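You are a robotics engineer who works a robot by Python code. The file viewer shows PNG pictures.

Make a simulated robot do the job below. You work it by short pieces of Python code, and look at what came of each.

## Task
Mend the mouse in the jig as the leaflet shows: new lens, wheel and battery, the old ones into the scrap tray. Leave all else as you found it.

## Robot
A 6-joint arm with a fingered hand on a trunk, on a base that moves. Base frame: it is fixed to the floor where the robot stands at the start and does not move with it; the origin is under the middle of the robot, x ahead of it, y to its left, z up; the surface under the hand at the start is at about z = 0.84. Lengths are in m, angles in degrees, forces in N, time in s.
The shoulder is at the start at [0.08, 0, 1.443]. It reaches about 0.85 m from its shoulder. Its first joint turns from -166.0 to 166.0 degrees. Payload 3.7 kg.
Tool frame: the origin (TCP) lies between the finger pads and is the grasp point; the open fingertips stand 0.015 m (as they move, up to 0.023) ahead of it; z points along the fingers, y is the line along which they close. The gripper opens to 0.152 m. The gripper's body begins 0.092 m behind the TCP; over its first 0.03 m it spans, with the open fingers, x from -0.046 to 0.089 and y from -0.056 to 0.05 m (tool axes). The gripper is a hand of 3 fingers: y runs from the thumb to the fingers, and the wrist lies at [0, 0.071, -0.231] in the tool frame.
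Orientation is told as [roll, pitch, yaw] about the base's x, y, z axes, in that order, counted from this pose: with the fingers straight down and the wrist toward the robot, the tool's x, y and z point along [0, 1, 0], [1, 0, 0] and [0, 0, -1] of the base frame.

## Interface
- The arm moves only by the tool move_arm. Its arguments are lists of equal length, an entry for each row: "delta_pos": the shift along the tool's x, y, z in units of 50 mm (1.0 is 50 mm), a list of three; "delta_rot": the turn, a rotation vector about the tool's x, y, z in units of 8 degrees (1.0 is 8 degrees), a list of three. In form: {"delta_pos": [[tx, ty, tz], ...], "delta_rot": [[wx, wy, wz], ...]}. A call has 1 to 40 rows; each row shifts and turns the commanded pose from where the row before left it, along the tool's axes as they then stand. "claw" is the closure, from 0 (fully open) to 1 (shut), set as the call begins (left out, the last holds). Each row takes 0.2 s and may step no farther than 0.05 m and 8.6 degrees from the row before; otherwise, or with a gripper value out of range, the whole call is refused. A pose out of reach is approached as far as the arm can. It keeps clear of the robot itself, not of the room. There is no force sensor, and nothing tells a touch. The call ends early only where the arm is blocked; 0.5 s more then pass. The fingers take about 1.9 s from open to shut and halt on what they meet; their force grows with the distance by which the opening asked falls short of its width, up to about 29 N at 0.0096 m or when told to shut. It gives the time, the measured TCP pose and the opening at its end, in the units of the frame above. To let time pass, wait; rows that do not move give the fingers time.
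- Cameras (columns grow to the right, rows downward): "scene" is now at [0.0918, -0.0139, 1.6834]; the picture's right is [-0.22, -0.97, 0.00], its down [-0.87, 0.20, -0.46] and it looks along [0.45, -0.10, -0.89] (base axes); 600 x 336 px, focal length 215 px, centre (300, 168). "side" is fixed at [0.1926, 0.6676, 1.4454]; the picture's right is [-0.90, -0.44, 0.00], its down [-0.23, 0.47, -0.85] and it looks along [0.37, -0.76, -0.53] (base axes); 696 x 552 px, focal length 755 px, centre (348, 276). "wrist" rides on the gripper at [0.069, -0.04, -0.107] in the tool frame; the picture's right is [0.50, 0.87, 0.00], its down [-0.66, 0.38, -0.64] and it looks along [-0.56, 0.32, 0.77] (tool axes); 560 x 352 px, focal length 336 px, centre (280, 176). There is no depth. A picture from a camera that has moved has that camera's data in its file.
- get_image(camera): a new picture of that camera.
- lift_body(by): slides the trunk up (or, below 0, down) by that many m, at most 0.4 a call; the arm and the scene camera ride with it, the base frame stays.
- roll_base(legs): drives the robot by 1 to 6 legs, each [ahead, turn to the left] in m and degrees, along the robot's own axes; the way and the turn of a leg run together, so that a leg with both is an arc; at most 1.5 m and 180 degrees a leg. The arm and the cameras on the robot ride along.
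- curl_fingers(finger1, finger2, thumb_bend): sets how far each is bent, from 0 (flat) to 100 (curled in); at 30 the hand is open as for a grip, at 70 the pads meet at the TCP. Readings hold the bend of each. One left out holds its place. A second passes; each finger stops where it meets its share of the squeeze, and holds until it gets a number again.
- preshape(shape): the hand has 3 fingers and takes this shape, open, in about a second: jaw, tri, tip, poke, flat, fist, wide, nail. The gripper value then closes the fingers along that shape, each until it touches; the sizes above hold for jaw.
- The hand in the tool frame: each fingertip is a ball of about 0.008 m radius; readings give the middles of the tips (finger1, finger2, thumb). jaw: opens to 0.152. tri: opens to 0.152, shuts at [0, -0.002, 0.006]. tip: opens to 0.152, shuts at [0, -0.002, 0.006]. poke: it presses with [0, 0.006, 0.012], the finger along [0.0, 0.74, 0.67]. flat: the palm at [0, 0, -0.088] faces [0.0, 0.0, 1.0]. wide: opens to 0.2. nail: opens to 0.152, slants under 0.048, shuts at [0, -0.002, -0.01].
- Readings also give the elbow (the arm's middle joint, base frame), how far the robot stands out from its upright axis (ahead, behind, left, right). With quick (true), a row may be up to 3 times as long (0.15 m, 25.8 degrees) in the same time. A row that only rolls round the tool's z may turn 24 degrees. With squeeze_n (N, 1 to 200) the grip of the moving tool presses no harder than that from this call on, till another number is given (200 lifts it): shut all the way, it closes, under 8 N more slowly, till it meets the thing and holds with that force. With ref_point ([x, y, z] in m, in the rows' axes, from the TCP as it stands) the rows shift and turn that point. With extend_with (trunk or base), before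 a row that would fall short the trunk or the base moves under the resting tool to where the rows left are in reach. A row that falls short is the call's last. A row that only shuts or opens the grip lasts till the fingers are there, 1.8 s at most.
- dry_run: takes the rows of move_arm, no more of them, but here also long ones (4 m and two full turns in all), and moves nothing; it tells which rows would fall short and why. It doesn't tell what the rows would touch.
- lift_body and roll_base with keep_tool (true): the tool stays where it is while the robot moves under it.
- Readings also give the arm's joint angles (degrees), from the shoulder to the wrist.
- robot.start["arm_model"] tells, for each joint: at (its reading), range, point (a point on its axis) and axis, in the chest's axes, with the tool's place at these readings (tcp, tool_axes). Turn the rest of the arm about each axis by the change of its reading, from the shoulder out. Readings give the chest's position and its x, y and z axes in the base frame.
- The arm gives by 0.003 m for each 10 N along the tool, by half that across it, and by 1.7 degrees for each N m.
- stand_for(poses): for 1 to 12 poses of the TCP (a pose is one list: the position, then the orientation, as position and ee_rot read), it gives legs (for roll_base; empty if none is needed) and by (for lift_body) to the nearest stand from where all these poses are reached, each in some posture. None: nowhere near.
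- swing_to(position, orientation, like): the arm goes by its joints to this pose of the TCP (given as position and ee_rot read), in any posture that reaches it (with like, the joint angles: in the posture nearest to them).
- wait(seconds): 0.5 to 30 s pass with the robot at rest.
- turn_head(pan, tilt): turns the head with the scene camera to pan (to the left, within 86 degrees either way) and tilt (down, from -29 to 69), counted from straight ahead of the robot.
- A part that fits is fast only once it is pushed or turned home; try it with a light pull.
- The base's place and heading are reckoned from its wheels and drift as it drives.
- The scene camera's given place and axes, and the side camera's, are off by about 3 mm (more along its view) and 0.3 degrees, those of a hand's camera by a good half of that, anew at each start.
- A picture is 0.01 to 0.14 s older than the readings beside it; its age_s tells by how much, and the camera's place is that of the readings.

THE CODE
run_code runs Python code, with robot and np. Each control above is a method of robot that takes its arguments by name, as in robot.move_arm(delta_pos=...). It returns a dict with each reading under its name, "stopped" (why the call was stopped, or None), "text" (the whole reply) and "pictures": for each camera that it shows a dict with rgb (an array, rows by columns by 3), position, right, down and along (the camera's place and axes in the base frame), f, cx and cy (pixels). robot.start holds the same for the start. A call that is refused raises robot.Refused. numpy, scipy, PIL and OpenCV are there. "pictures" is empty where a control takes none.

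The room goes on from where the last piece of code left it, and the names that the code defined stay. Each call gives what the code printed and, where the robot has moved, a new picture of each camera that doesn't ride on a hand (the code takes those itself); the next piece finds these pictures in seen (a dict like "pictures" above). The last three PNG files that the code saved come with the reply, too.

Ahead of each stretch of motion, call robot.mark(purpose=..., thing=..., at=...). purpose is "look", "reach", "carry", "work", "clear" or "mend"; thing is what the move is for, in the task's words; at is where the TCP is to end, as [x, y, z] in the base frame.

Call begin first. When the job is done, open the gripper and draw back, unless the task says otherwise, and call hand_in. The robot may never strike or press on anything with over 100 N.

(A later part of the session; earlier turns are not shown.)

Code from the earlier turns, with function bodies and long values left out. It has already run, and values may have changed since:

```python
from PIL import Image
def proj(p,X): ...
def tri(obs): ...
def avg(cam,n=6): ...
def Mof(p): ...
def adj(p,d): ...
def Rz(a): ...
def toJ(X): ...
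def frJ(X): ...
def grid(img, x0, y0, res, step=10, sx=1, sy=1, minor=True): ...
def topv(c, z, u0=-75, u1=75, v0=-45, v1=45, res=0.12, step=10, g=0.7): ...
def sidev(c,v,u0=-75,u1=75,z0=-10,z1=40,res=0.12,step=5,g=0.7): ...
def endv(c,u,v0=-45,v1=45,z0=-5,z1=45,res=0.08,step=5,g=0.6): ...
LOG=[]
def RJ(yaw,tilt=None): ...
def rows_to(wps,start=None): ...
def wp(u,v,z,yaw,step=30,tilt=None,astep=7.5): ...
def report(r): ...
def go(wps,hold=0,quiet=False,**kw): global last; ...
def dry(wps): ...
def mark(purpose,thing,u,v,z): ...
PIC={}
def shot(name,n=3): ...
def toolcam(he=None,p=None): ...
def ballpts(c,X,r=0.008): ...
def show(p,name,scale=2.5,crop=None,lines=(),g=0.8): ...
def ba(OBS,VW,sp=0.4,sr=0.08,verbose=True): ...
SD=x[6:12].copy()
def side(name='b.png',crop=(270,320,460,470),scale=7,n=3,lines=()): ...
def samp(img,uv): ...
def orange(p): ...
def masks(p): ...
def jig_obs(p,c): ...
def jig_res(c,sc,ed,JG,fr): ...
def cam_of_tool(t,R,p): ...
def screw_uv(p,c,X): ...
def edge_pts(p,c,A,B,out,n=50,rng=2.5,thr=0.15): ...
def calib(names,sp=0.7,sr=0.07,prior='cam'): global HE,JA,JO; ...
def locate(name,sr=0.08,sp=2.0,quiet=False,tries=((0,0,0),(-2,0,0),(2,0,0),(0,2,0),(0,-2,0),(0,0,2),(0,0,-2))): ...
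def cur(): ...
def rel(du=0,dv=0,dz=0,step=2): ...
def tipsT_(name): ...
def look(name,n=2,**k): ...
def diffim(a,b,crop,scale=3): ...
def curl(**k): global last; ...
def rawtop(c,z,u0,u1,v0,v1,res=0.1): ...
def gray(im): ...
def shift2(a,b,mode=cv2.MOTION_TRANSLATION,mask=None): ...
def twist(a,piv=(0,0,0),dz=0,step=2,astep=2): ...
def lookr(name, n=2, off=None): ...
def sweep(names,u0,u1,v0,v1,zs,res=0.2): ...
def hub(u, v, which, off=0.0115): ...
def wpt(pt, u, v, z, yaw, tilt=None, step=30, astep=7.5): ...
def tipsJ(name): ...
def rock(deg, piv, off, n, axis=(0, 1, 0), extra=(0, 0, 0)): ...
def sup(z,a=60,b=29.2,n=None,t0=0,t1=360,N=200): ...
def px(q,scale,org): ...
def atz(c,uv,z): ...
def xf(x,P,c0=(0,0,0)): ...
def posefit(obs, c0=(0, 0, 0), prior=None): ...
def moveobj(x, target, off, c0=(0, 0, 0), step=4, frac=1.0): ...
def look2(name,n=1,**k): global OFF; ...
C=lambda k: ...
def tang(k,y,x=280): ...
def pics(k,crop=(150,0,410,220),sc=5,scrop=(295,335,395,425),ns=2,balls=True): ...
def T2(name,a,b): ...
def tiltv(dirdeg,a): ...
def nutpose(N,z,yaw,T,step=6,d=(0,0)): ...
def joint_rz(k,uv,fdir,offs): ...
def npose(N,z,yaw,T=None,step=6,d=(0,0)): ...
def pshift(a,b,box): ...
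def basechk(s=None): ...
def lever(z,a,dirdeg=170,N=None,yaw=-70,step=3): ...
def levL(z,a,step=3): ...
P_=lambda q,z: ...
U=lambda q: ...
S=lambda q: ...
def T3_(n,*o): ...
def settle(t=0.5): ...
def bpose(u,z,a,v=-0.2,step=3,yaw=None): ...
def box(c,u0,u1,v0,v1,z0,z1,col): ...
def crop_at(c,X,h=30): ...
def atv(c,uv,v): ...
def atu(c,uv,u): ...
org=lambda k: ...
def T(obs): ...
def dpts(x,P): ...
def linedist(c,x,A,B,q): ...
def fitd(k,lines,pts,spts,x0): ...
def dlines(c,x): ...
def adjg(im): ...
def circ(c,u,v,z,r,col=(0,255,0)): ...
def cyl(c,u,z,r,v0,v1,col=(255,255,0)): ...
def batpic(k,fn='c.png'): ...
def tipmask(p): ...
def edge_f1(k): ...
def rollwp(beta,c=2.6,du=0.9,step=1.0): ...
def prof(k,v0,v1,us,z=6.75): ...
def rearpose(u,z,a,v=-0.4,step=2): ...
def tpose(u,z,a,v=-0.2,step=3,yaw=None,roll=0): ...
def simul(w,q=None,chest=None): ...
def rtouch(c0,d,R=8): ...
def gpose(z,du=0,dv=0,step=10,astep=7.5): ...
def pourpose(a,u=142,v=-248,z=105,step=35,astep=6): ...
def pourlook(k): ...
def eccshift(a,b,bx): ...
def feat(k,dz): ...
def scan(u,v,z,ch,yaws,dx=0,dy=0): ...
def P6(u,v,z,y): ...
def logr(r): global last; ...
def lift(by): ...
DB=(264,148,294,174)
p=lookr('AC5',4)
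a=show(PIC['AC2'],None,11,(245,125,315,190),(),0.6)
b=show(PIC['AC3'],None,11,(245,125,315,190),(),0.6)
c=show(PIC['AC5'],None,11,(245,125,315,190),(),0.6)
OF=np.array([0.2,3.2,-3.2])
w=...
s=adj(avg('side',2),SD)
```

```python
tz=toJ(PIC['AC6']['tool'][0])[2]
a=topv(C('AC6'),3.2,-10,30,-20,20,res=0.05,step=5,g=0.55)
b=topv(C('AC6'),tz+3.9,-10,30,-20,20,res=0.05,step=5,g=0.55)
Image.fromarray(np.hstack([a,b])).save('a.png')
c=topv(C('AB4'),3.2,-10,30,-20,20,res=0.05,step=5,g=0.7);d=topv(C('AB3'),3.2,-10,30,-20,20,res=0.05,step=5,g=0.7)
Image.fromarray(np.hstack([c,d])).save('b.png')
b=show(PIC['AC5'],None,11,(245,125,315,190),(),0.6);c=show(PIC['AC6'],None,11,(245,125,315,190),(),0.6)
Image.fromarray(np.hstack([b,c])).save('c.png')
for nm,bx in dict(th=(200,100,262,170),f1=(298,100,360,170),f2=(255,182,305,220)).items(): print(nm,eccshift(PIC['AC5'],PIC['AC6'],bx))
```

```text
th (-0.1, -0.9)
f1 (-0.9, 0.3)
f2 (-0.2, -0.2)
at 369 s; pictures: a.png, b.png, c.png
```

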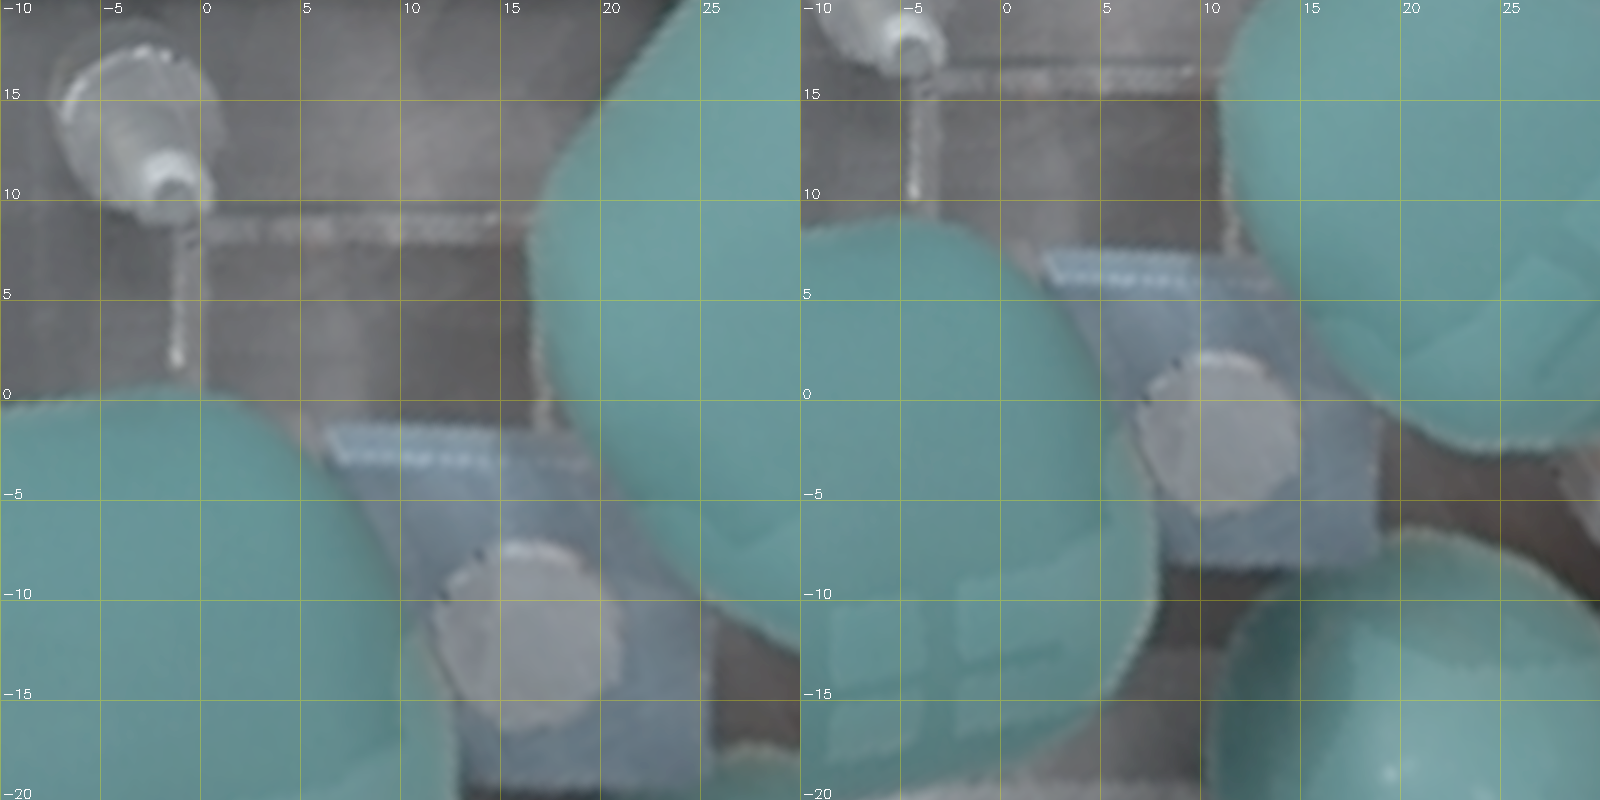

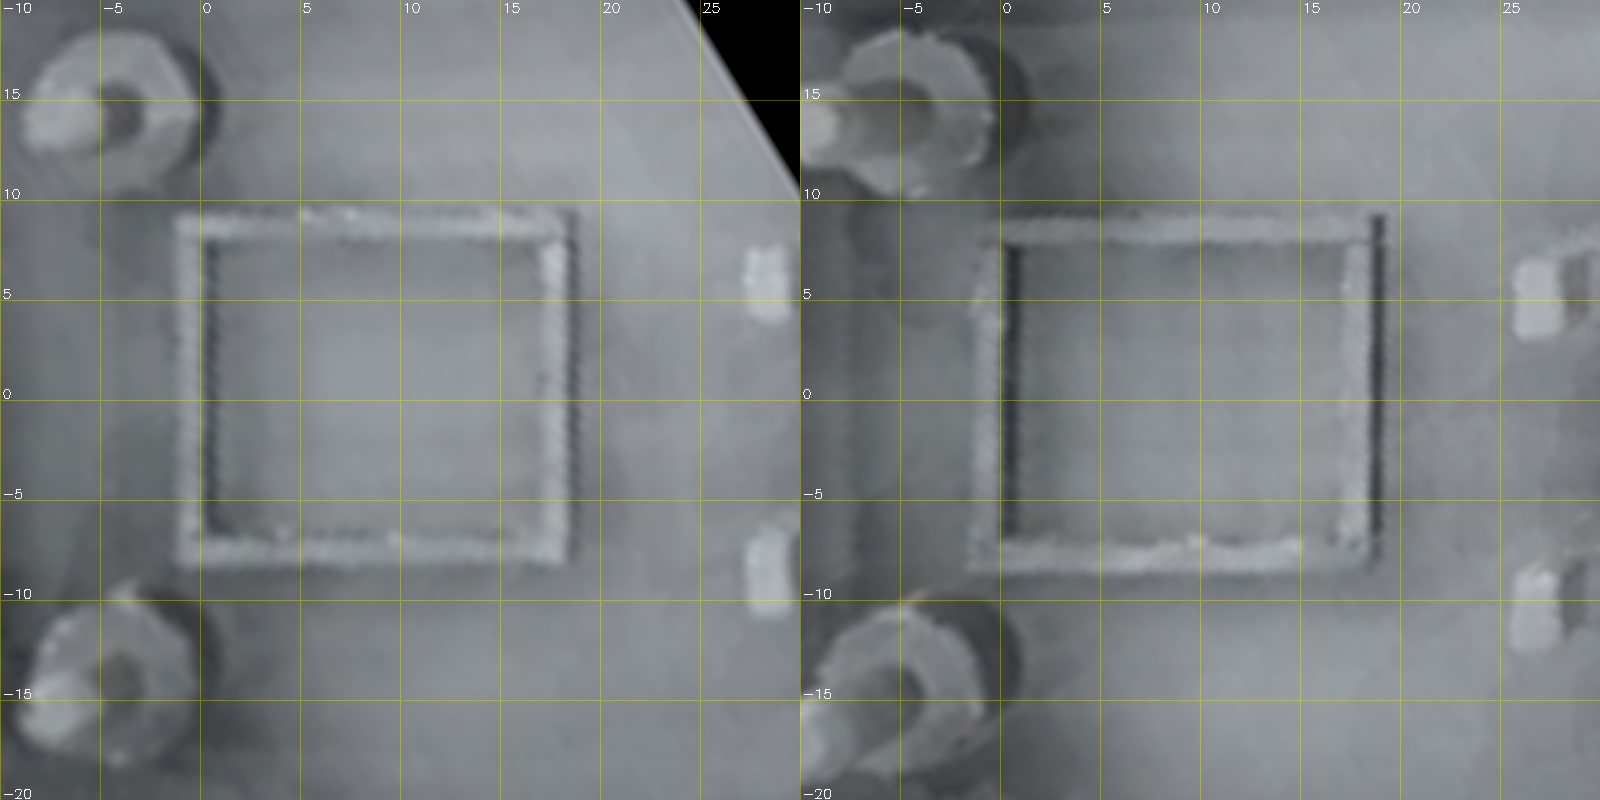

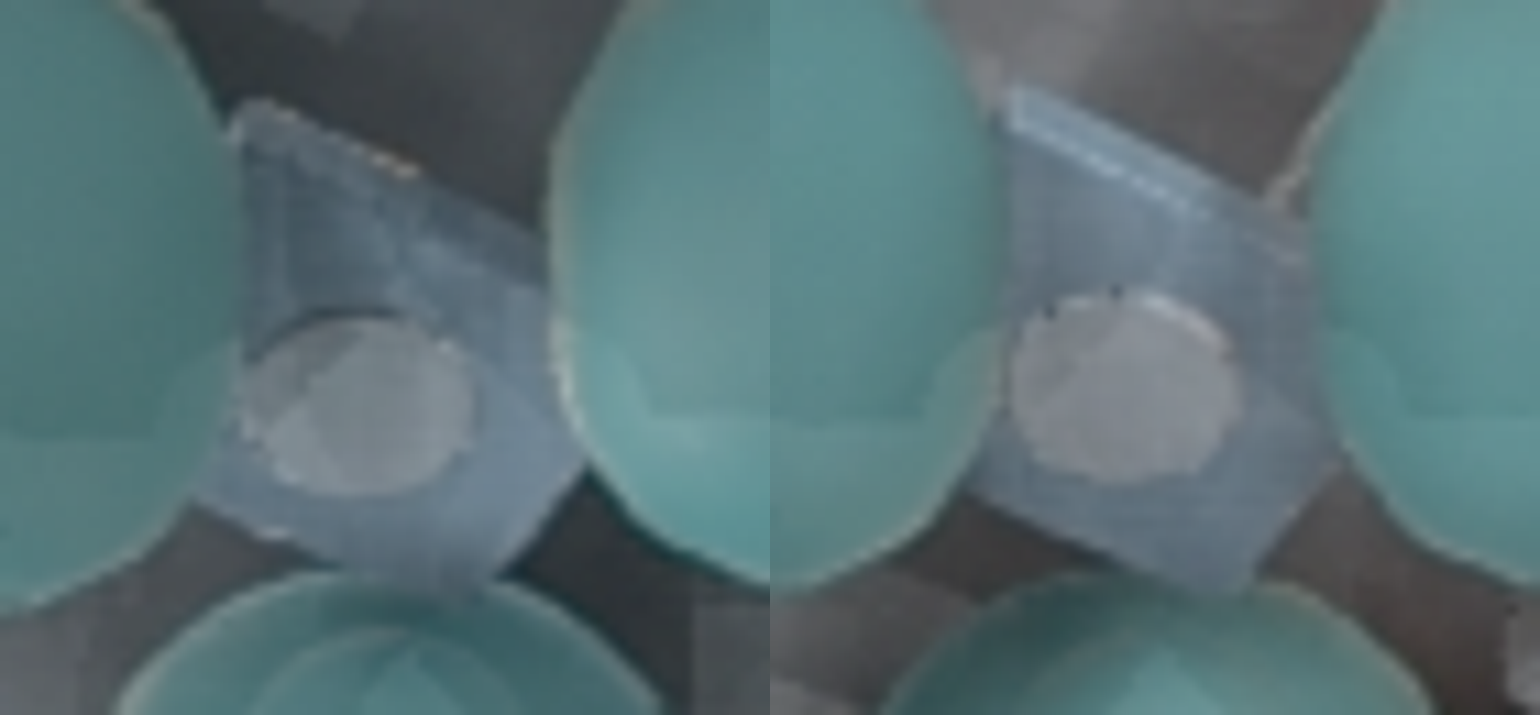

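```python
s=PIC['sAC6'];c=C('AC6')
for nm,(ps,pw) in dict(thumb=((370,396.5),(183.3,115)),f1=((321.25,392.5),(376.3,113.3)),dome=((350,387.8),(277.0,160.3))).items():
    try: print(nm,tri([(s,ps),(c,pw)]))
    except Exception as e: print(e)
```

```text
not enough values to unpack (expected 3, got 2)
not enough values to unpack (expected 3, got 2)
not enough values to unpack (expected 3, got 2)
at 369 s; pictures: none, as the robot has not moved
```

```python
for nm,(ps,pw) in dict(thumb=((370,396.5),(183.3,115)),f1=((321.25,392.5),(376.3,113.3)),dome=((350,387.8),(277.0,160.3))).items():
    X,res=tri([(s,*ps),(c,*pw)]);print(nm,toJ(X).round(1),res)
print(atv(c,(183.3,115),8.0),atv(c,(183.3,115),9.0),atv(s,(370,396.5),8.5))
L=[(proj(s,np.array([frJ(q) for q in [(-37.8,6.4,15.5),(-32.5,6.4,15.5),(-32.5,-6.6,15.5),(-37.8,-6.6,15.5),(-37.8,6.4,15.5)]])),(255,0,0))]
show(s,'a.png',14,(340,370,410,430),L,0.55)
```

```text
thumb [-25.8  10.7  35.4] [array([-0.4,  0.4]), array([-1.5,  1.6])]
f1 [22.  37.2 34. ] [array([0.3, 0.2]), array([1.5, 0.5])]
dome [ 8.   3.3 25.7] [array([-0.2,  0.1]), array([-0.7,  0.4])]
[-25.6038   8.      30.2353] [-25.5976   9.      31.7496] [-24.7464   8.5     33.8971]
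at 369 s; pictures: a.png
```

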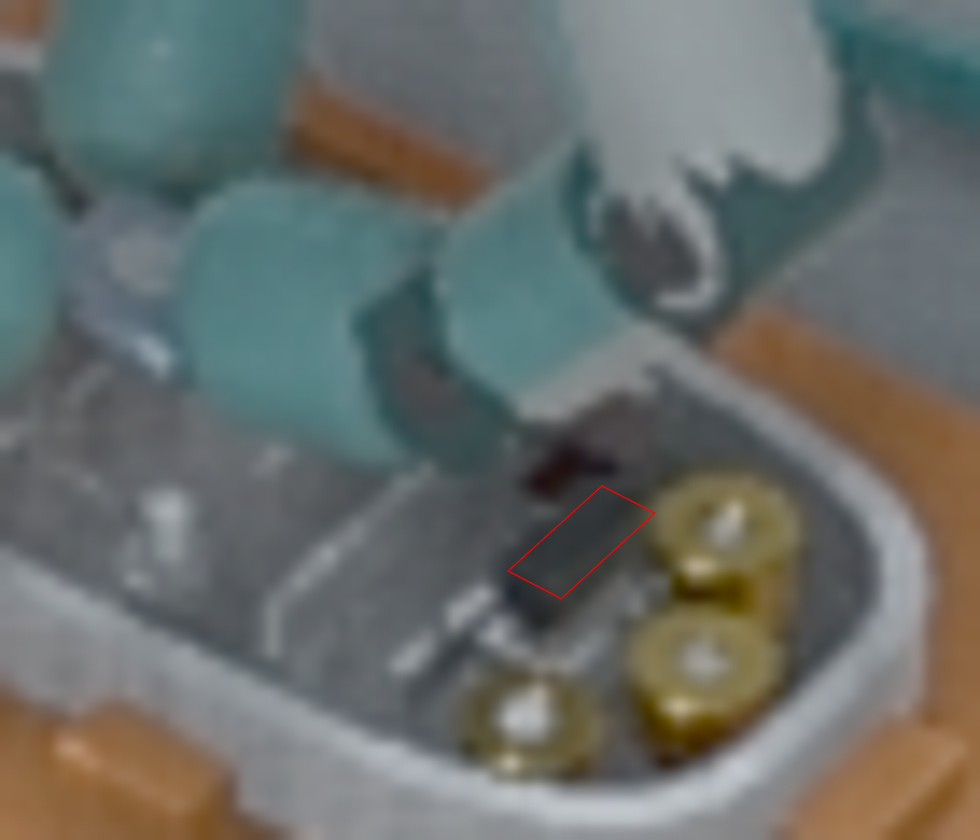

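```python
mark('carry','new lens',9.1,0.4,6.6)
go([wp(8.0,-1.1,13.5,0.3,step=2.5),wp(8.0,-1.1,9.6,0.3,step=2.5)],hold=1)
look2('AC7',2)
print(eccshift(PIC['AC6'],PIC['AC7'],DB))
for nm,bx in dict(th=(200,100,262,170),f1=(298,100,360,170),f2=(255,182,305,220)).items(): print(nm,eccshift(PIC['AC6'],PIC['AC7'],bx))
tz=toJ(PIC['AC7']['tool'][0])[2]
a=topv(C('AC7'),3.2,-10,30,-20,20,res=0.05,step=5,g=0.55)
b=topv(C('AC7'),tz+3.9,-10,30,-20,20,res=0.05,step=5,g=0.55)
Image.fromarray(np.hstack([a,b])).save('a.png')
s=adj(avg('side',2),SD);PIC['sAC7']=s;show(s,'c.png',8,(290,340,430,450),(),0.6)
```

```text
t 370.1 stop None | cmdJ [ 8.  -1.1  9.6] measJ [8.1 1.3 7.8] rot err [ 0.3 -0.1 -0.3] 
  grip 0.0144 nail bend [72.0, 72.0, 59.0] tip r [16.1 15.4 15.6] tip z [ -9.5 -11.1  -9.4] 
  q [-5.3, 37.0, 0.0, 37.9, 12.0, -113.1, 17.8] chest [-0.0008, 0.0004, 1.4422]
AC7 cmd [ 8.  -1.1  9.6] true [8.05 0.3  7.6 ] true-cmd [ 0.05  1.4  -2.  ] rot [ 0.24 -0.05 -0.33] n 1 99 rms 0.35
[[16.6, 13.9, 17.2], [16.0, -13.0, 18.7], [-7.6, 0.4, 17.0]]
[[16.6, 13.9, 17.2], [16.0, -13.0, 18.7], [-7.6, 0.4, 17.0]]
(0.0, 0.0)
th (0.1, 0.3)
f1 (-0.1, 0.3)
f2 (0.1, 0.1)
at 370 s; pictures: scene, side, a.png, c.png
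```

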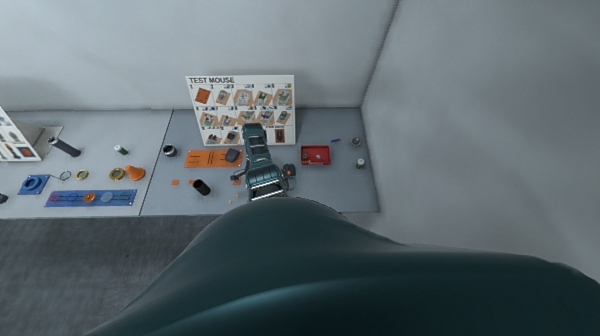

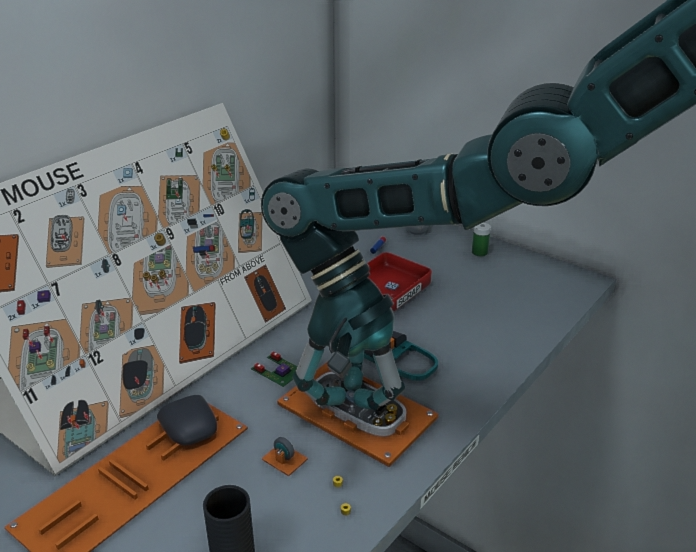

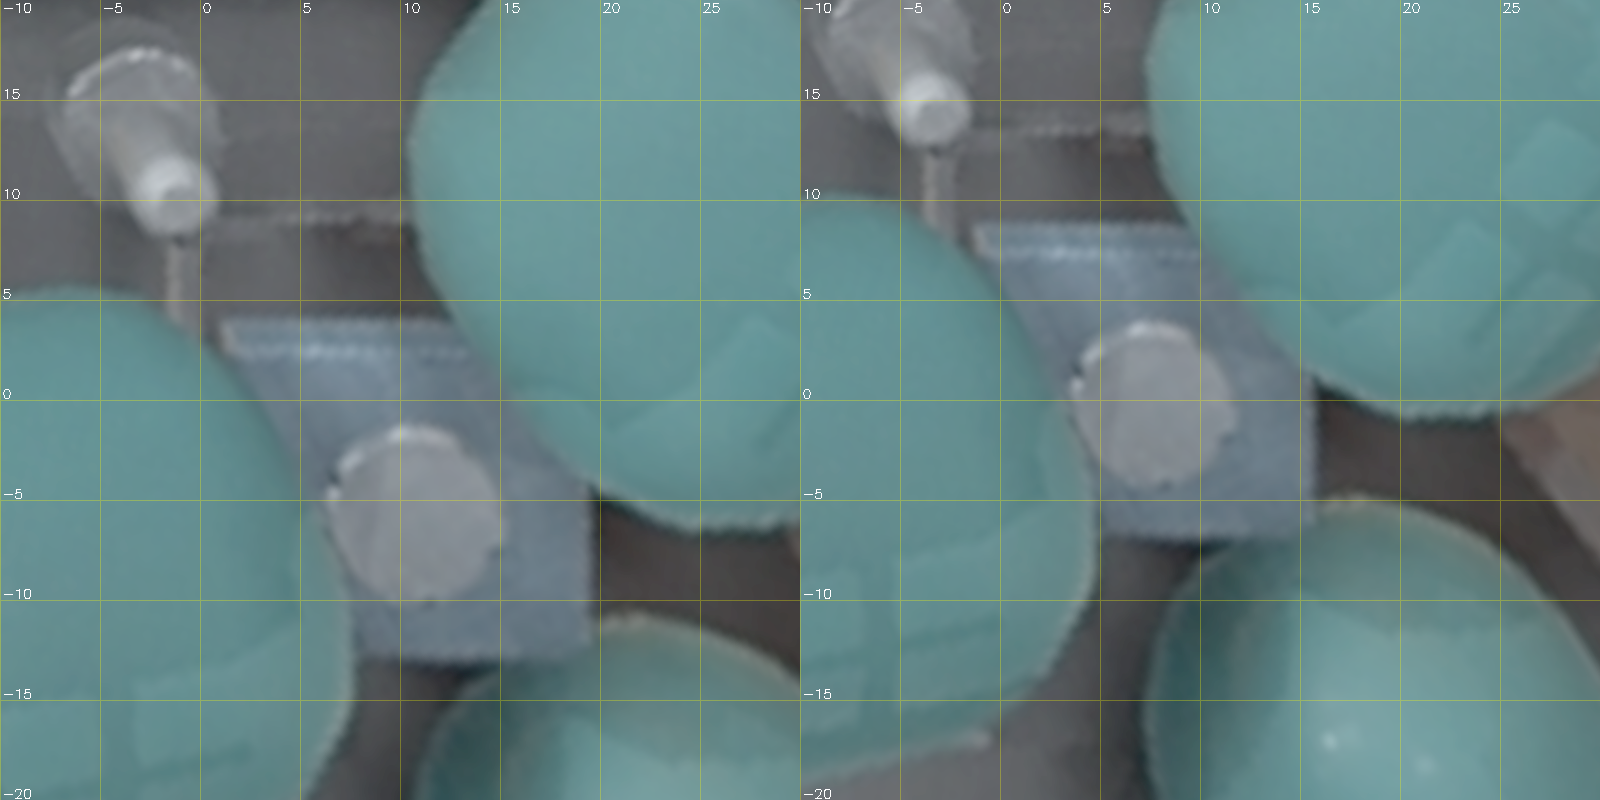

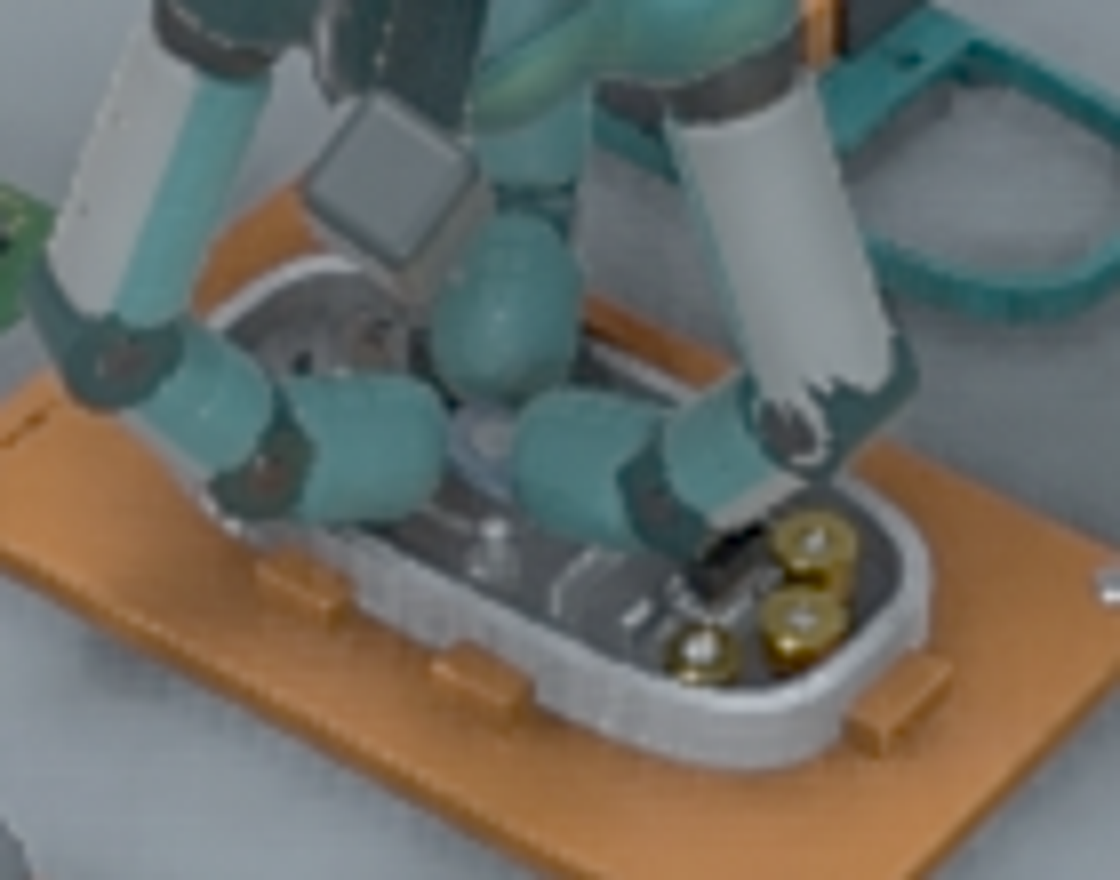

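```python
go([wp(8.9,-0.9,8.9,0.5,step=2.5)],hold=1)
look2('AC8',2)
print(eccshift(PIC['AC6'],PIC['AC8'],DB))
for nm,bx in dict(th=(200,100,262,170),f1=(298,100,360,170),f2=(255,182,305,220)).items(): print(nm,eccshift(PIC['AC6'],PIC['AC8'],bx))
tz=toJ(PIC['AC8']['tool'][0])[2]
a=topv(C('AC8'),3.2,-10,30,-20,20,res=0.05,step=5,g=0.55)
b=topv(C('AC8'),tz+3.9,-10,30,-20,20,res=0.05,step=5,g=0.55)
Image.fromarray(np.hstack([a,b])).save('a.png')
show(PIC['AC8'],'b.png',3,(80,0,480,352),(),0.7)
```

```text
t 371.0 stop None | cmdJ [ 8.9 -0.9  8.9] measJ [10.5  0.9  6. ] rot err [ 0.3  0.2 -0. ] 
  grip 0.0144 nail bend [72.0, 72.0, 59.0] tip r [16.1 15.8 15.6] tip z [-9.5 -9.5 -9.4] 
  q [-5.3, 37.9, 0.0, 35.9, 11.6, -112.2, 17.0] chest [0.0004, 0.0001, 1.4427]
AC8 cmd [ 8.9 -0.9  8.9] true [9.2  0.31 6.26] true-cmd [ 0.3   1.21 -2.64] rot [ 0.21 -0.02 -0.04] n 1 98 rms 0.32
[[17.7, 13.9, 15.8], [17.6, -13.1, 15.7], [-6.4, 0.3, 15.7]]
[[17.7, 13.9, 15.8], [17.6, -13.1, 15.7], [-6.4, 0.3, 15.7]]
(0.0, -0.1)
th (0.2, 0.4)
f1 (0.0, 0.1)
f2 (0.1, 0.1)
at 371 s; pictures: scene, side, a.png, b.png
```

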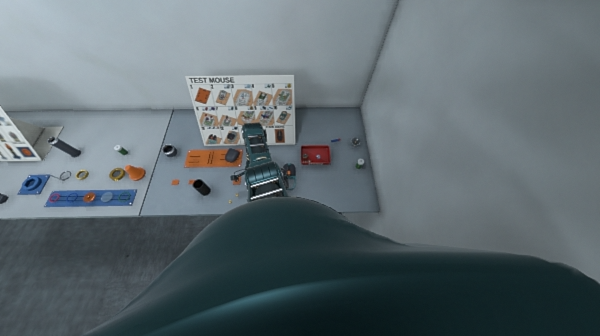

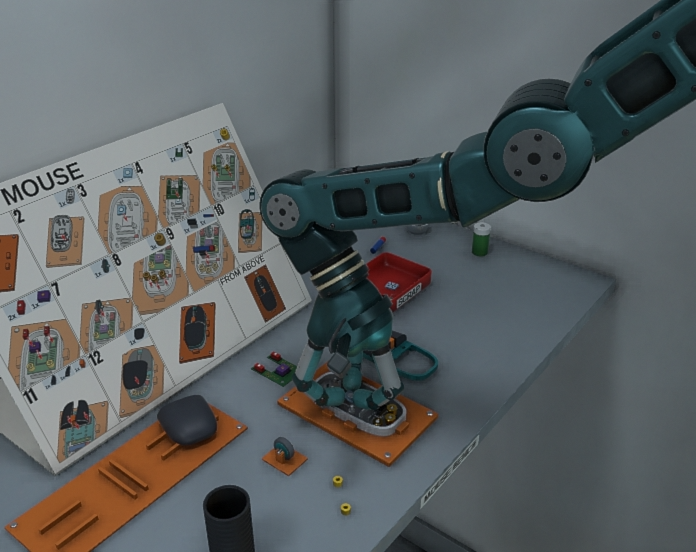

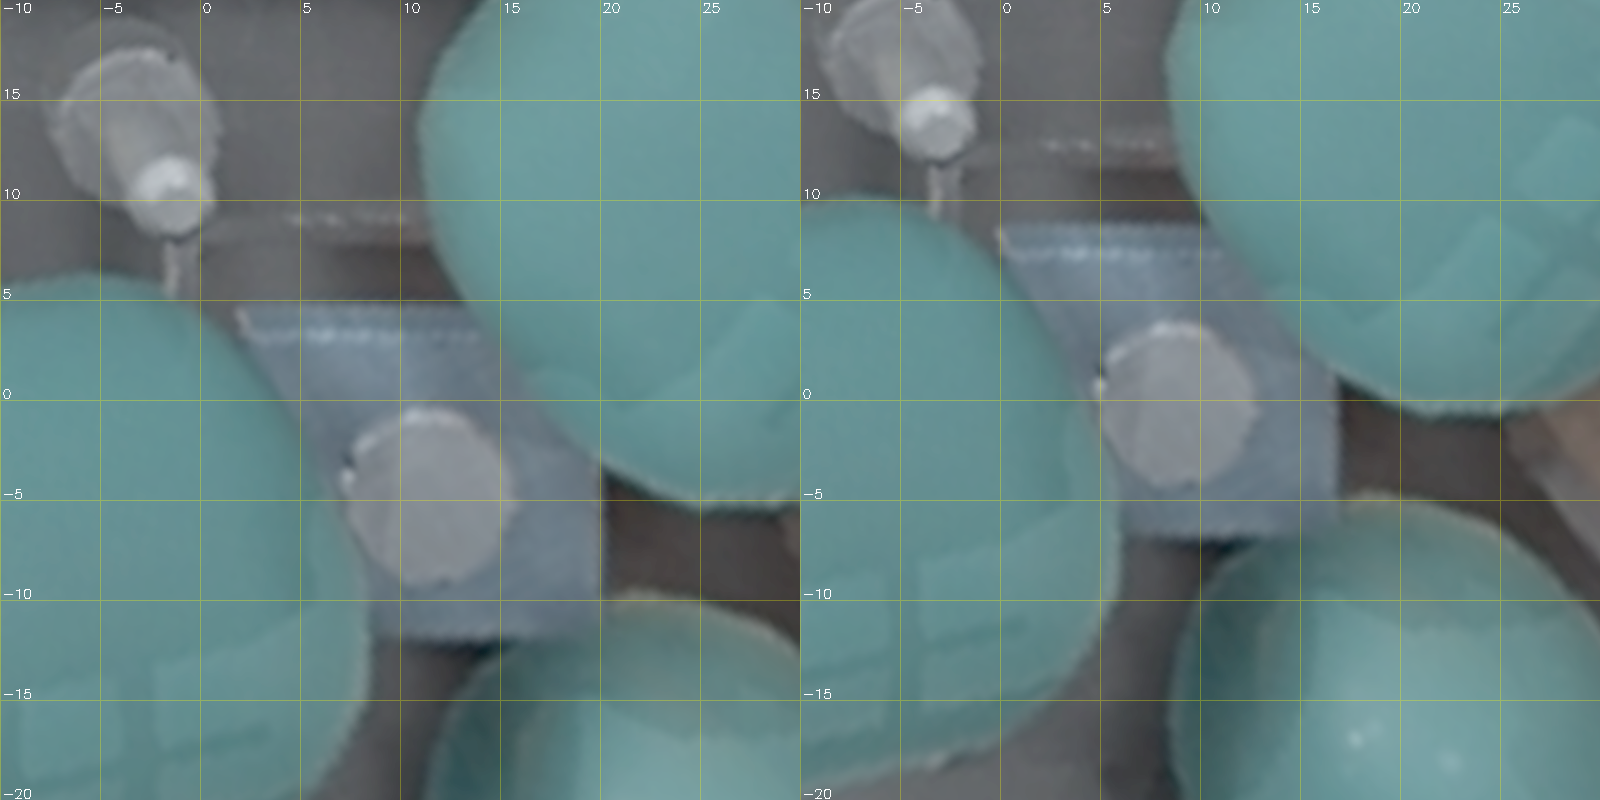

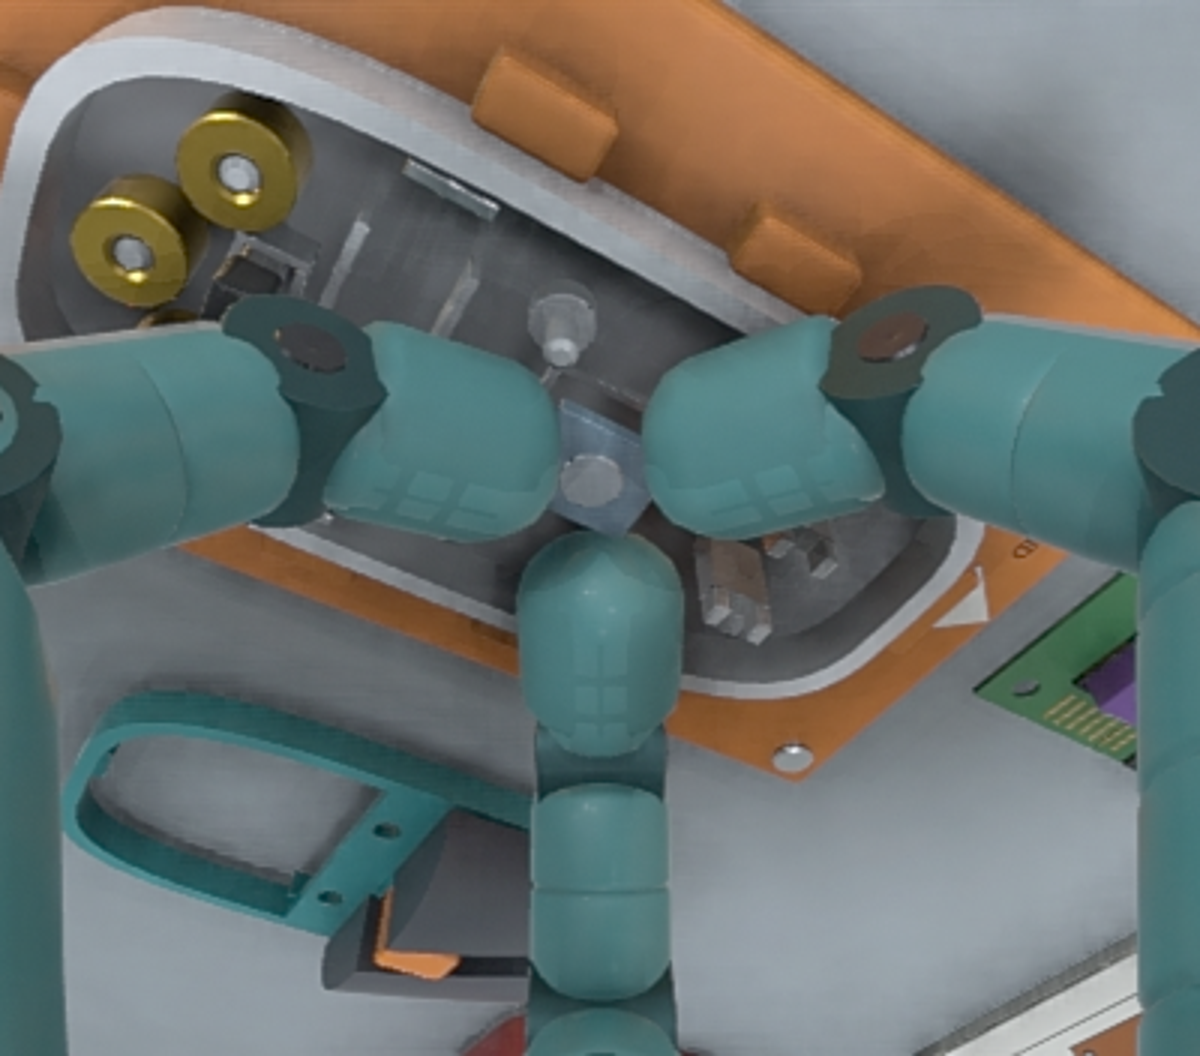

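```python
go([wp(8.5,-0.8,8.8,0.5,step=2.5)],hold=1)
look2('AC9',1)
mark('clear','new lens',8.7,0.4,6.3)
go([],hold=2,claw=0.87)
look2('AD0',2)
a=topv(C('AD0'),4.1,-10,30,-20,20,res=0.05,step=5,g=0.55)
Image.fromarray(a).save('a.png')
show(PIC['AD0'],'b.png',7,(200,80,360,220),(),0.6)
s=adj(avg('side',2),SD);PIC['sAD0']=s;show(s,'c.png',8,(290,340,430,450),(),0.6)
```

```text
t 372.1 stop None | cmdJ [ 8.5 -0.8  8.8] measJ [10.4  0.9  6.1] rot err [ 0.3  0.2 -0. ] 
  grip 0.0144 nail bend [72.0, 72.0, 59.0] tip r [16.1 15.3 15.6] tip z [ -9.5 -10.1  -9.4] 
  q [-5.3, 37.9, 0.0, 35.9, 11.6, -112.2, 17.0] chest [0.0003, 0.0001, 1.4428]
AC9 cmd [ 8.5 -0.8  8.8] true [9.08 0.26 6.19] true-cmd [ 0.58  1.06 -2.61] rot [ 0.2   0.01 -0.03] n 1 98 rms 0.35
[[17.6, 13.9, 15.7], [16.4, -13.2, 16.2], [-6.5, 0.2, 15.6]]
[[17.6, 13.9, 15.7], [16.4, -13.2, 16.2], [-6.5, 0.2, 15.6]]
t 373.1 stop None | cmdJ [ 8.5 -0.8  8.8] measJ [10.3  0.7  6.3] rot err [ 0.3  0.2 -0. ] 
  grip 0.0183 nail bend [71.0, 71.0, 57.0] tip r [17.2 17.6 15.7] tip z [ -9.6 -10.3 -11.2] 
  q [-5.2, 37.9, 0.0, 35.9, 11.6, -112.2, 17.0] chest [0.0002, 0.0, 1.4428]
AD0 cmd [ 8.5 -0.8  8.8] true [9.   0.23 6.38] true-cmd [ 0.5   1.03 -2.42] rot [ 0.21  0.01 -0.03] n 1 97 rms 0.33
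[[17.4, 15.3, 16.0], [18.2, -14.8, 16.6], [-6.7, -0.2, 17.6]]
[[17.4, 15.3, 16.0], [18.2, -14.8, 16.6], [-6.7, -0.2, 17.6]]
at 373 s; pictures: scene, side, a.png, b.png, c.png
```

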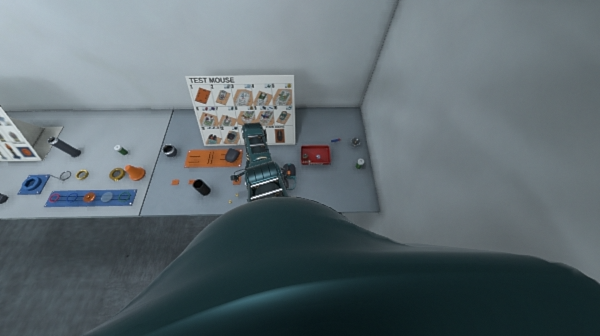

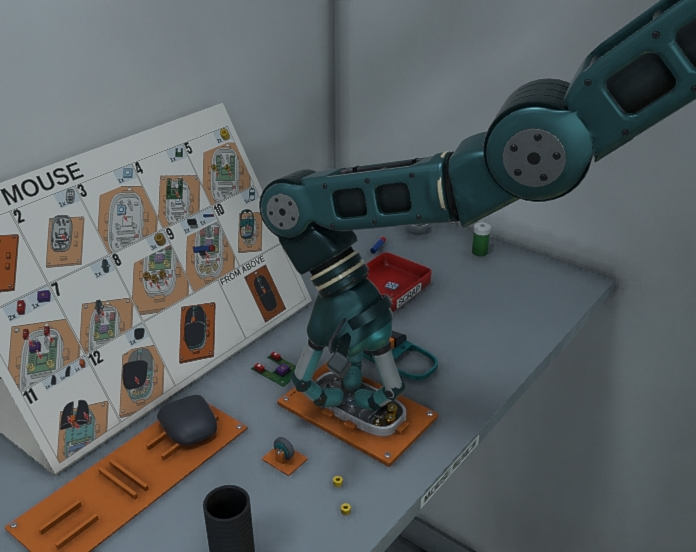

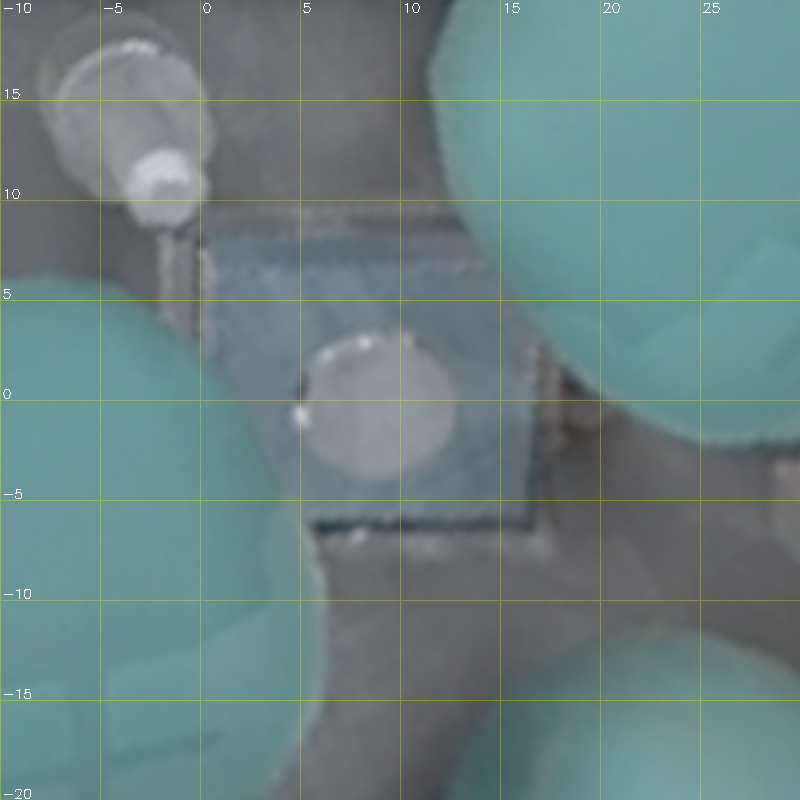

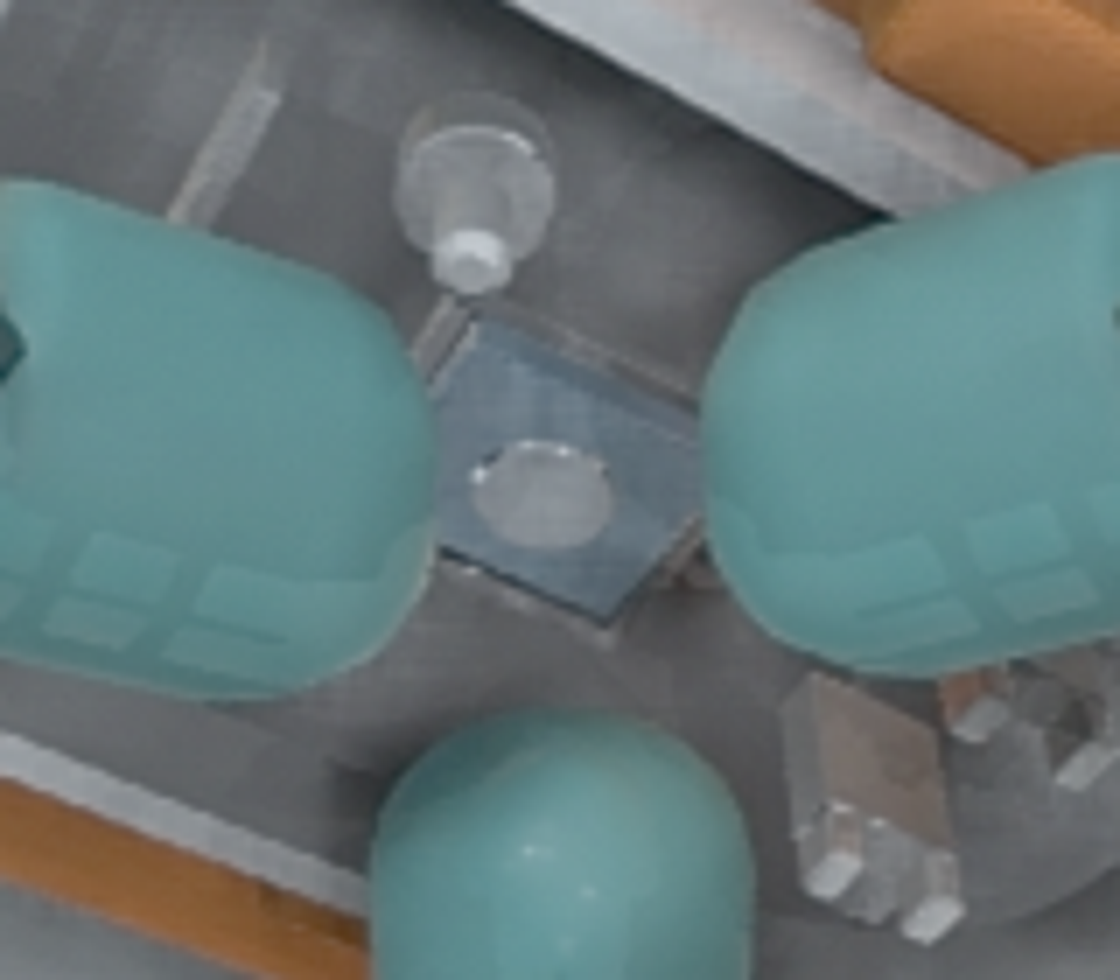

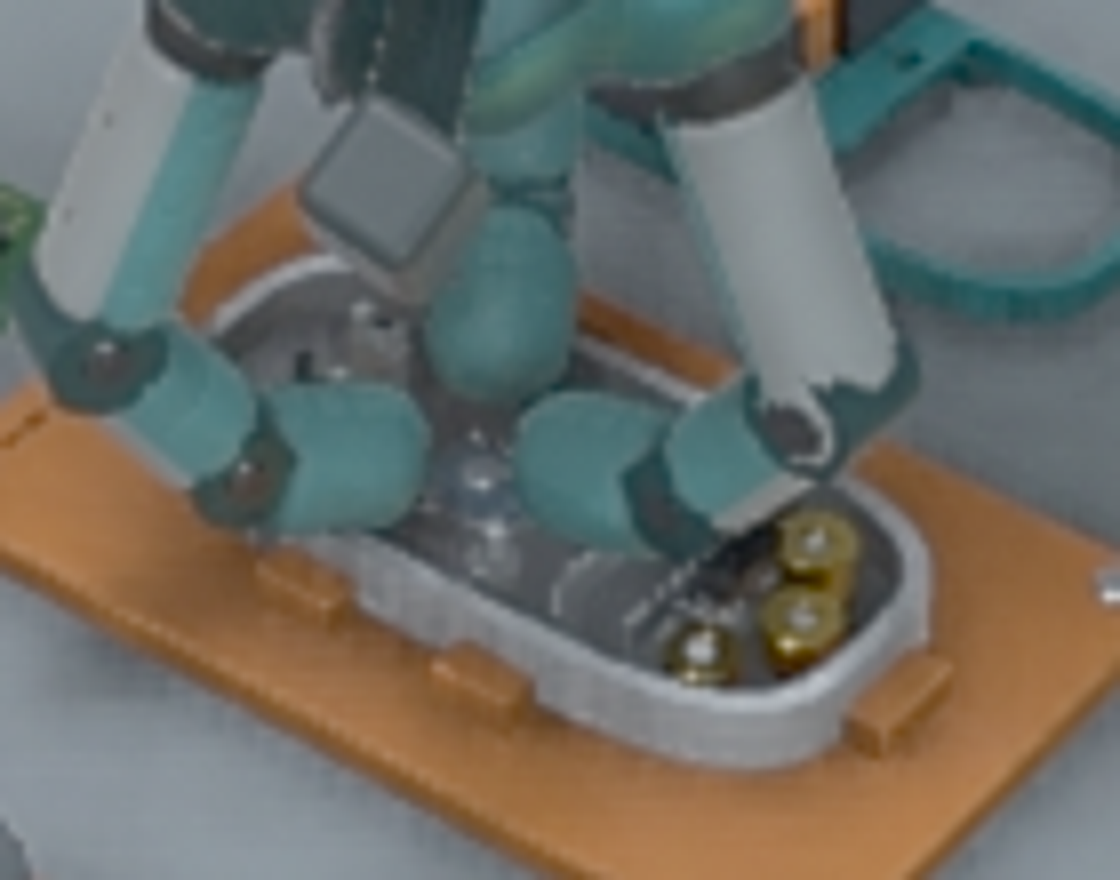

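```python
OF=np.array([0.3,1.5,-2.6])
mark('clear','new lens',9,0,50)
w=[wp(8.7,-0.8,16,0,step=5),wp(8.7,-0.8,22,-25,step=15,astep=7),wp(8.7,-0.8,36,-55,step=15,astep=8),wp(8.7,-1.0,53,-90,step=15,astep=8)]
dry(w)
go(w,hold=0)
logr(robot.preshape(shape='poke'))
look2('AD1',3)
print(np.round(np.array(LOG[-1][2]['fingertips'])*1e3,1))
a=topv(C('AD1'),4.1,-10,30,-20,20,res=0.05,step=5,g=0.7)
Image.fromarray(a).save('a.png')
show(PIC['AD1'],'b.png',2.5,None,(),0.7)
s=adj(avg('side',3),SD);PIC['sAD1']=s;show(s,'c.png',7,(280,310,440,450),(),0.6)
```

```text
15 rows: every row is in reach
fingertips at the last pose, as now bent (base frame): [[0.5, 0.047, 0.911], [0.47, 0.053, 0.91], [0.49, 0.075, 0.912]]
t 376.5 stop None | cmdJ [ 8.7 -1.  53. ] measJ [10.6  1.1 51.2] rot err [ 0.2 -0.  -0.2] 
  grip 0.0197 nail bend [71.0, 71.0, 57.0] tip r [17.2 17.6 18. ] tip z [ -9.6 -10.3 -10.3] 
  q [1.6, 16.2, 0.0, 82.9, 39.4, -90.4, 103.8] chest [-0.0001, 0.0001, 1.4428]
t 378.1 stop None | cmdJ [ 8.7 -1.  53. ] measJ [10.6  1.1 51. ] rot err [ 0.1 -0.  -0. ] 
  grip 0.0001 poke bend [78.0, 78.0, 93.0] tip r [18.2 18.2  4.3] tip z [-32.3 -32.    5. ] 
  q [1.6, 16.2, 0.0, 82.9, 39.4, -90.4, 103.6] chest [0.0001, 0.0001, 1.4428]
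AD1 cmd [ 8.7 -1.  53. ] true [ 8.62  1.7  50.01] true-cmd [-0.08  2.7  -2.99] rot [ 0.02  0.01 -0.14] n 1 76 rms 0.35
[[24.2, -7.8, 82.3], [-7.2, -7.3, 82.0], [8.4, -2.6, 45.0]]
[[24.2, -7.8, 82.3], [-7.2, -7.3, 82.0], [8.4, -2.6, 45.0]]
[[ 15.6   9.4 -32.3]
 [-15.8   9.  -32. ]
 [ -0.2   4.3   5. ]]
at 378 s; pictures: scene, side, a.png, b.png, c.png
```

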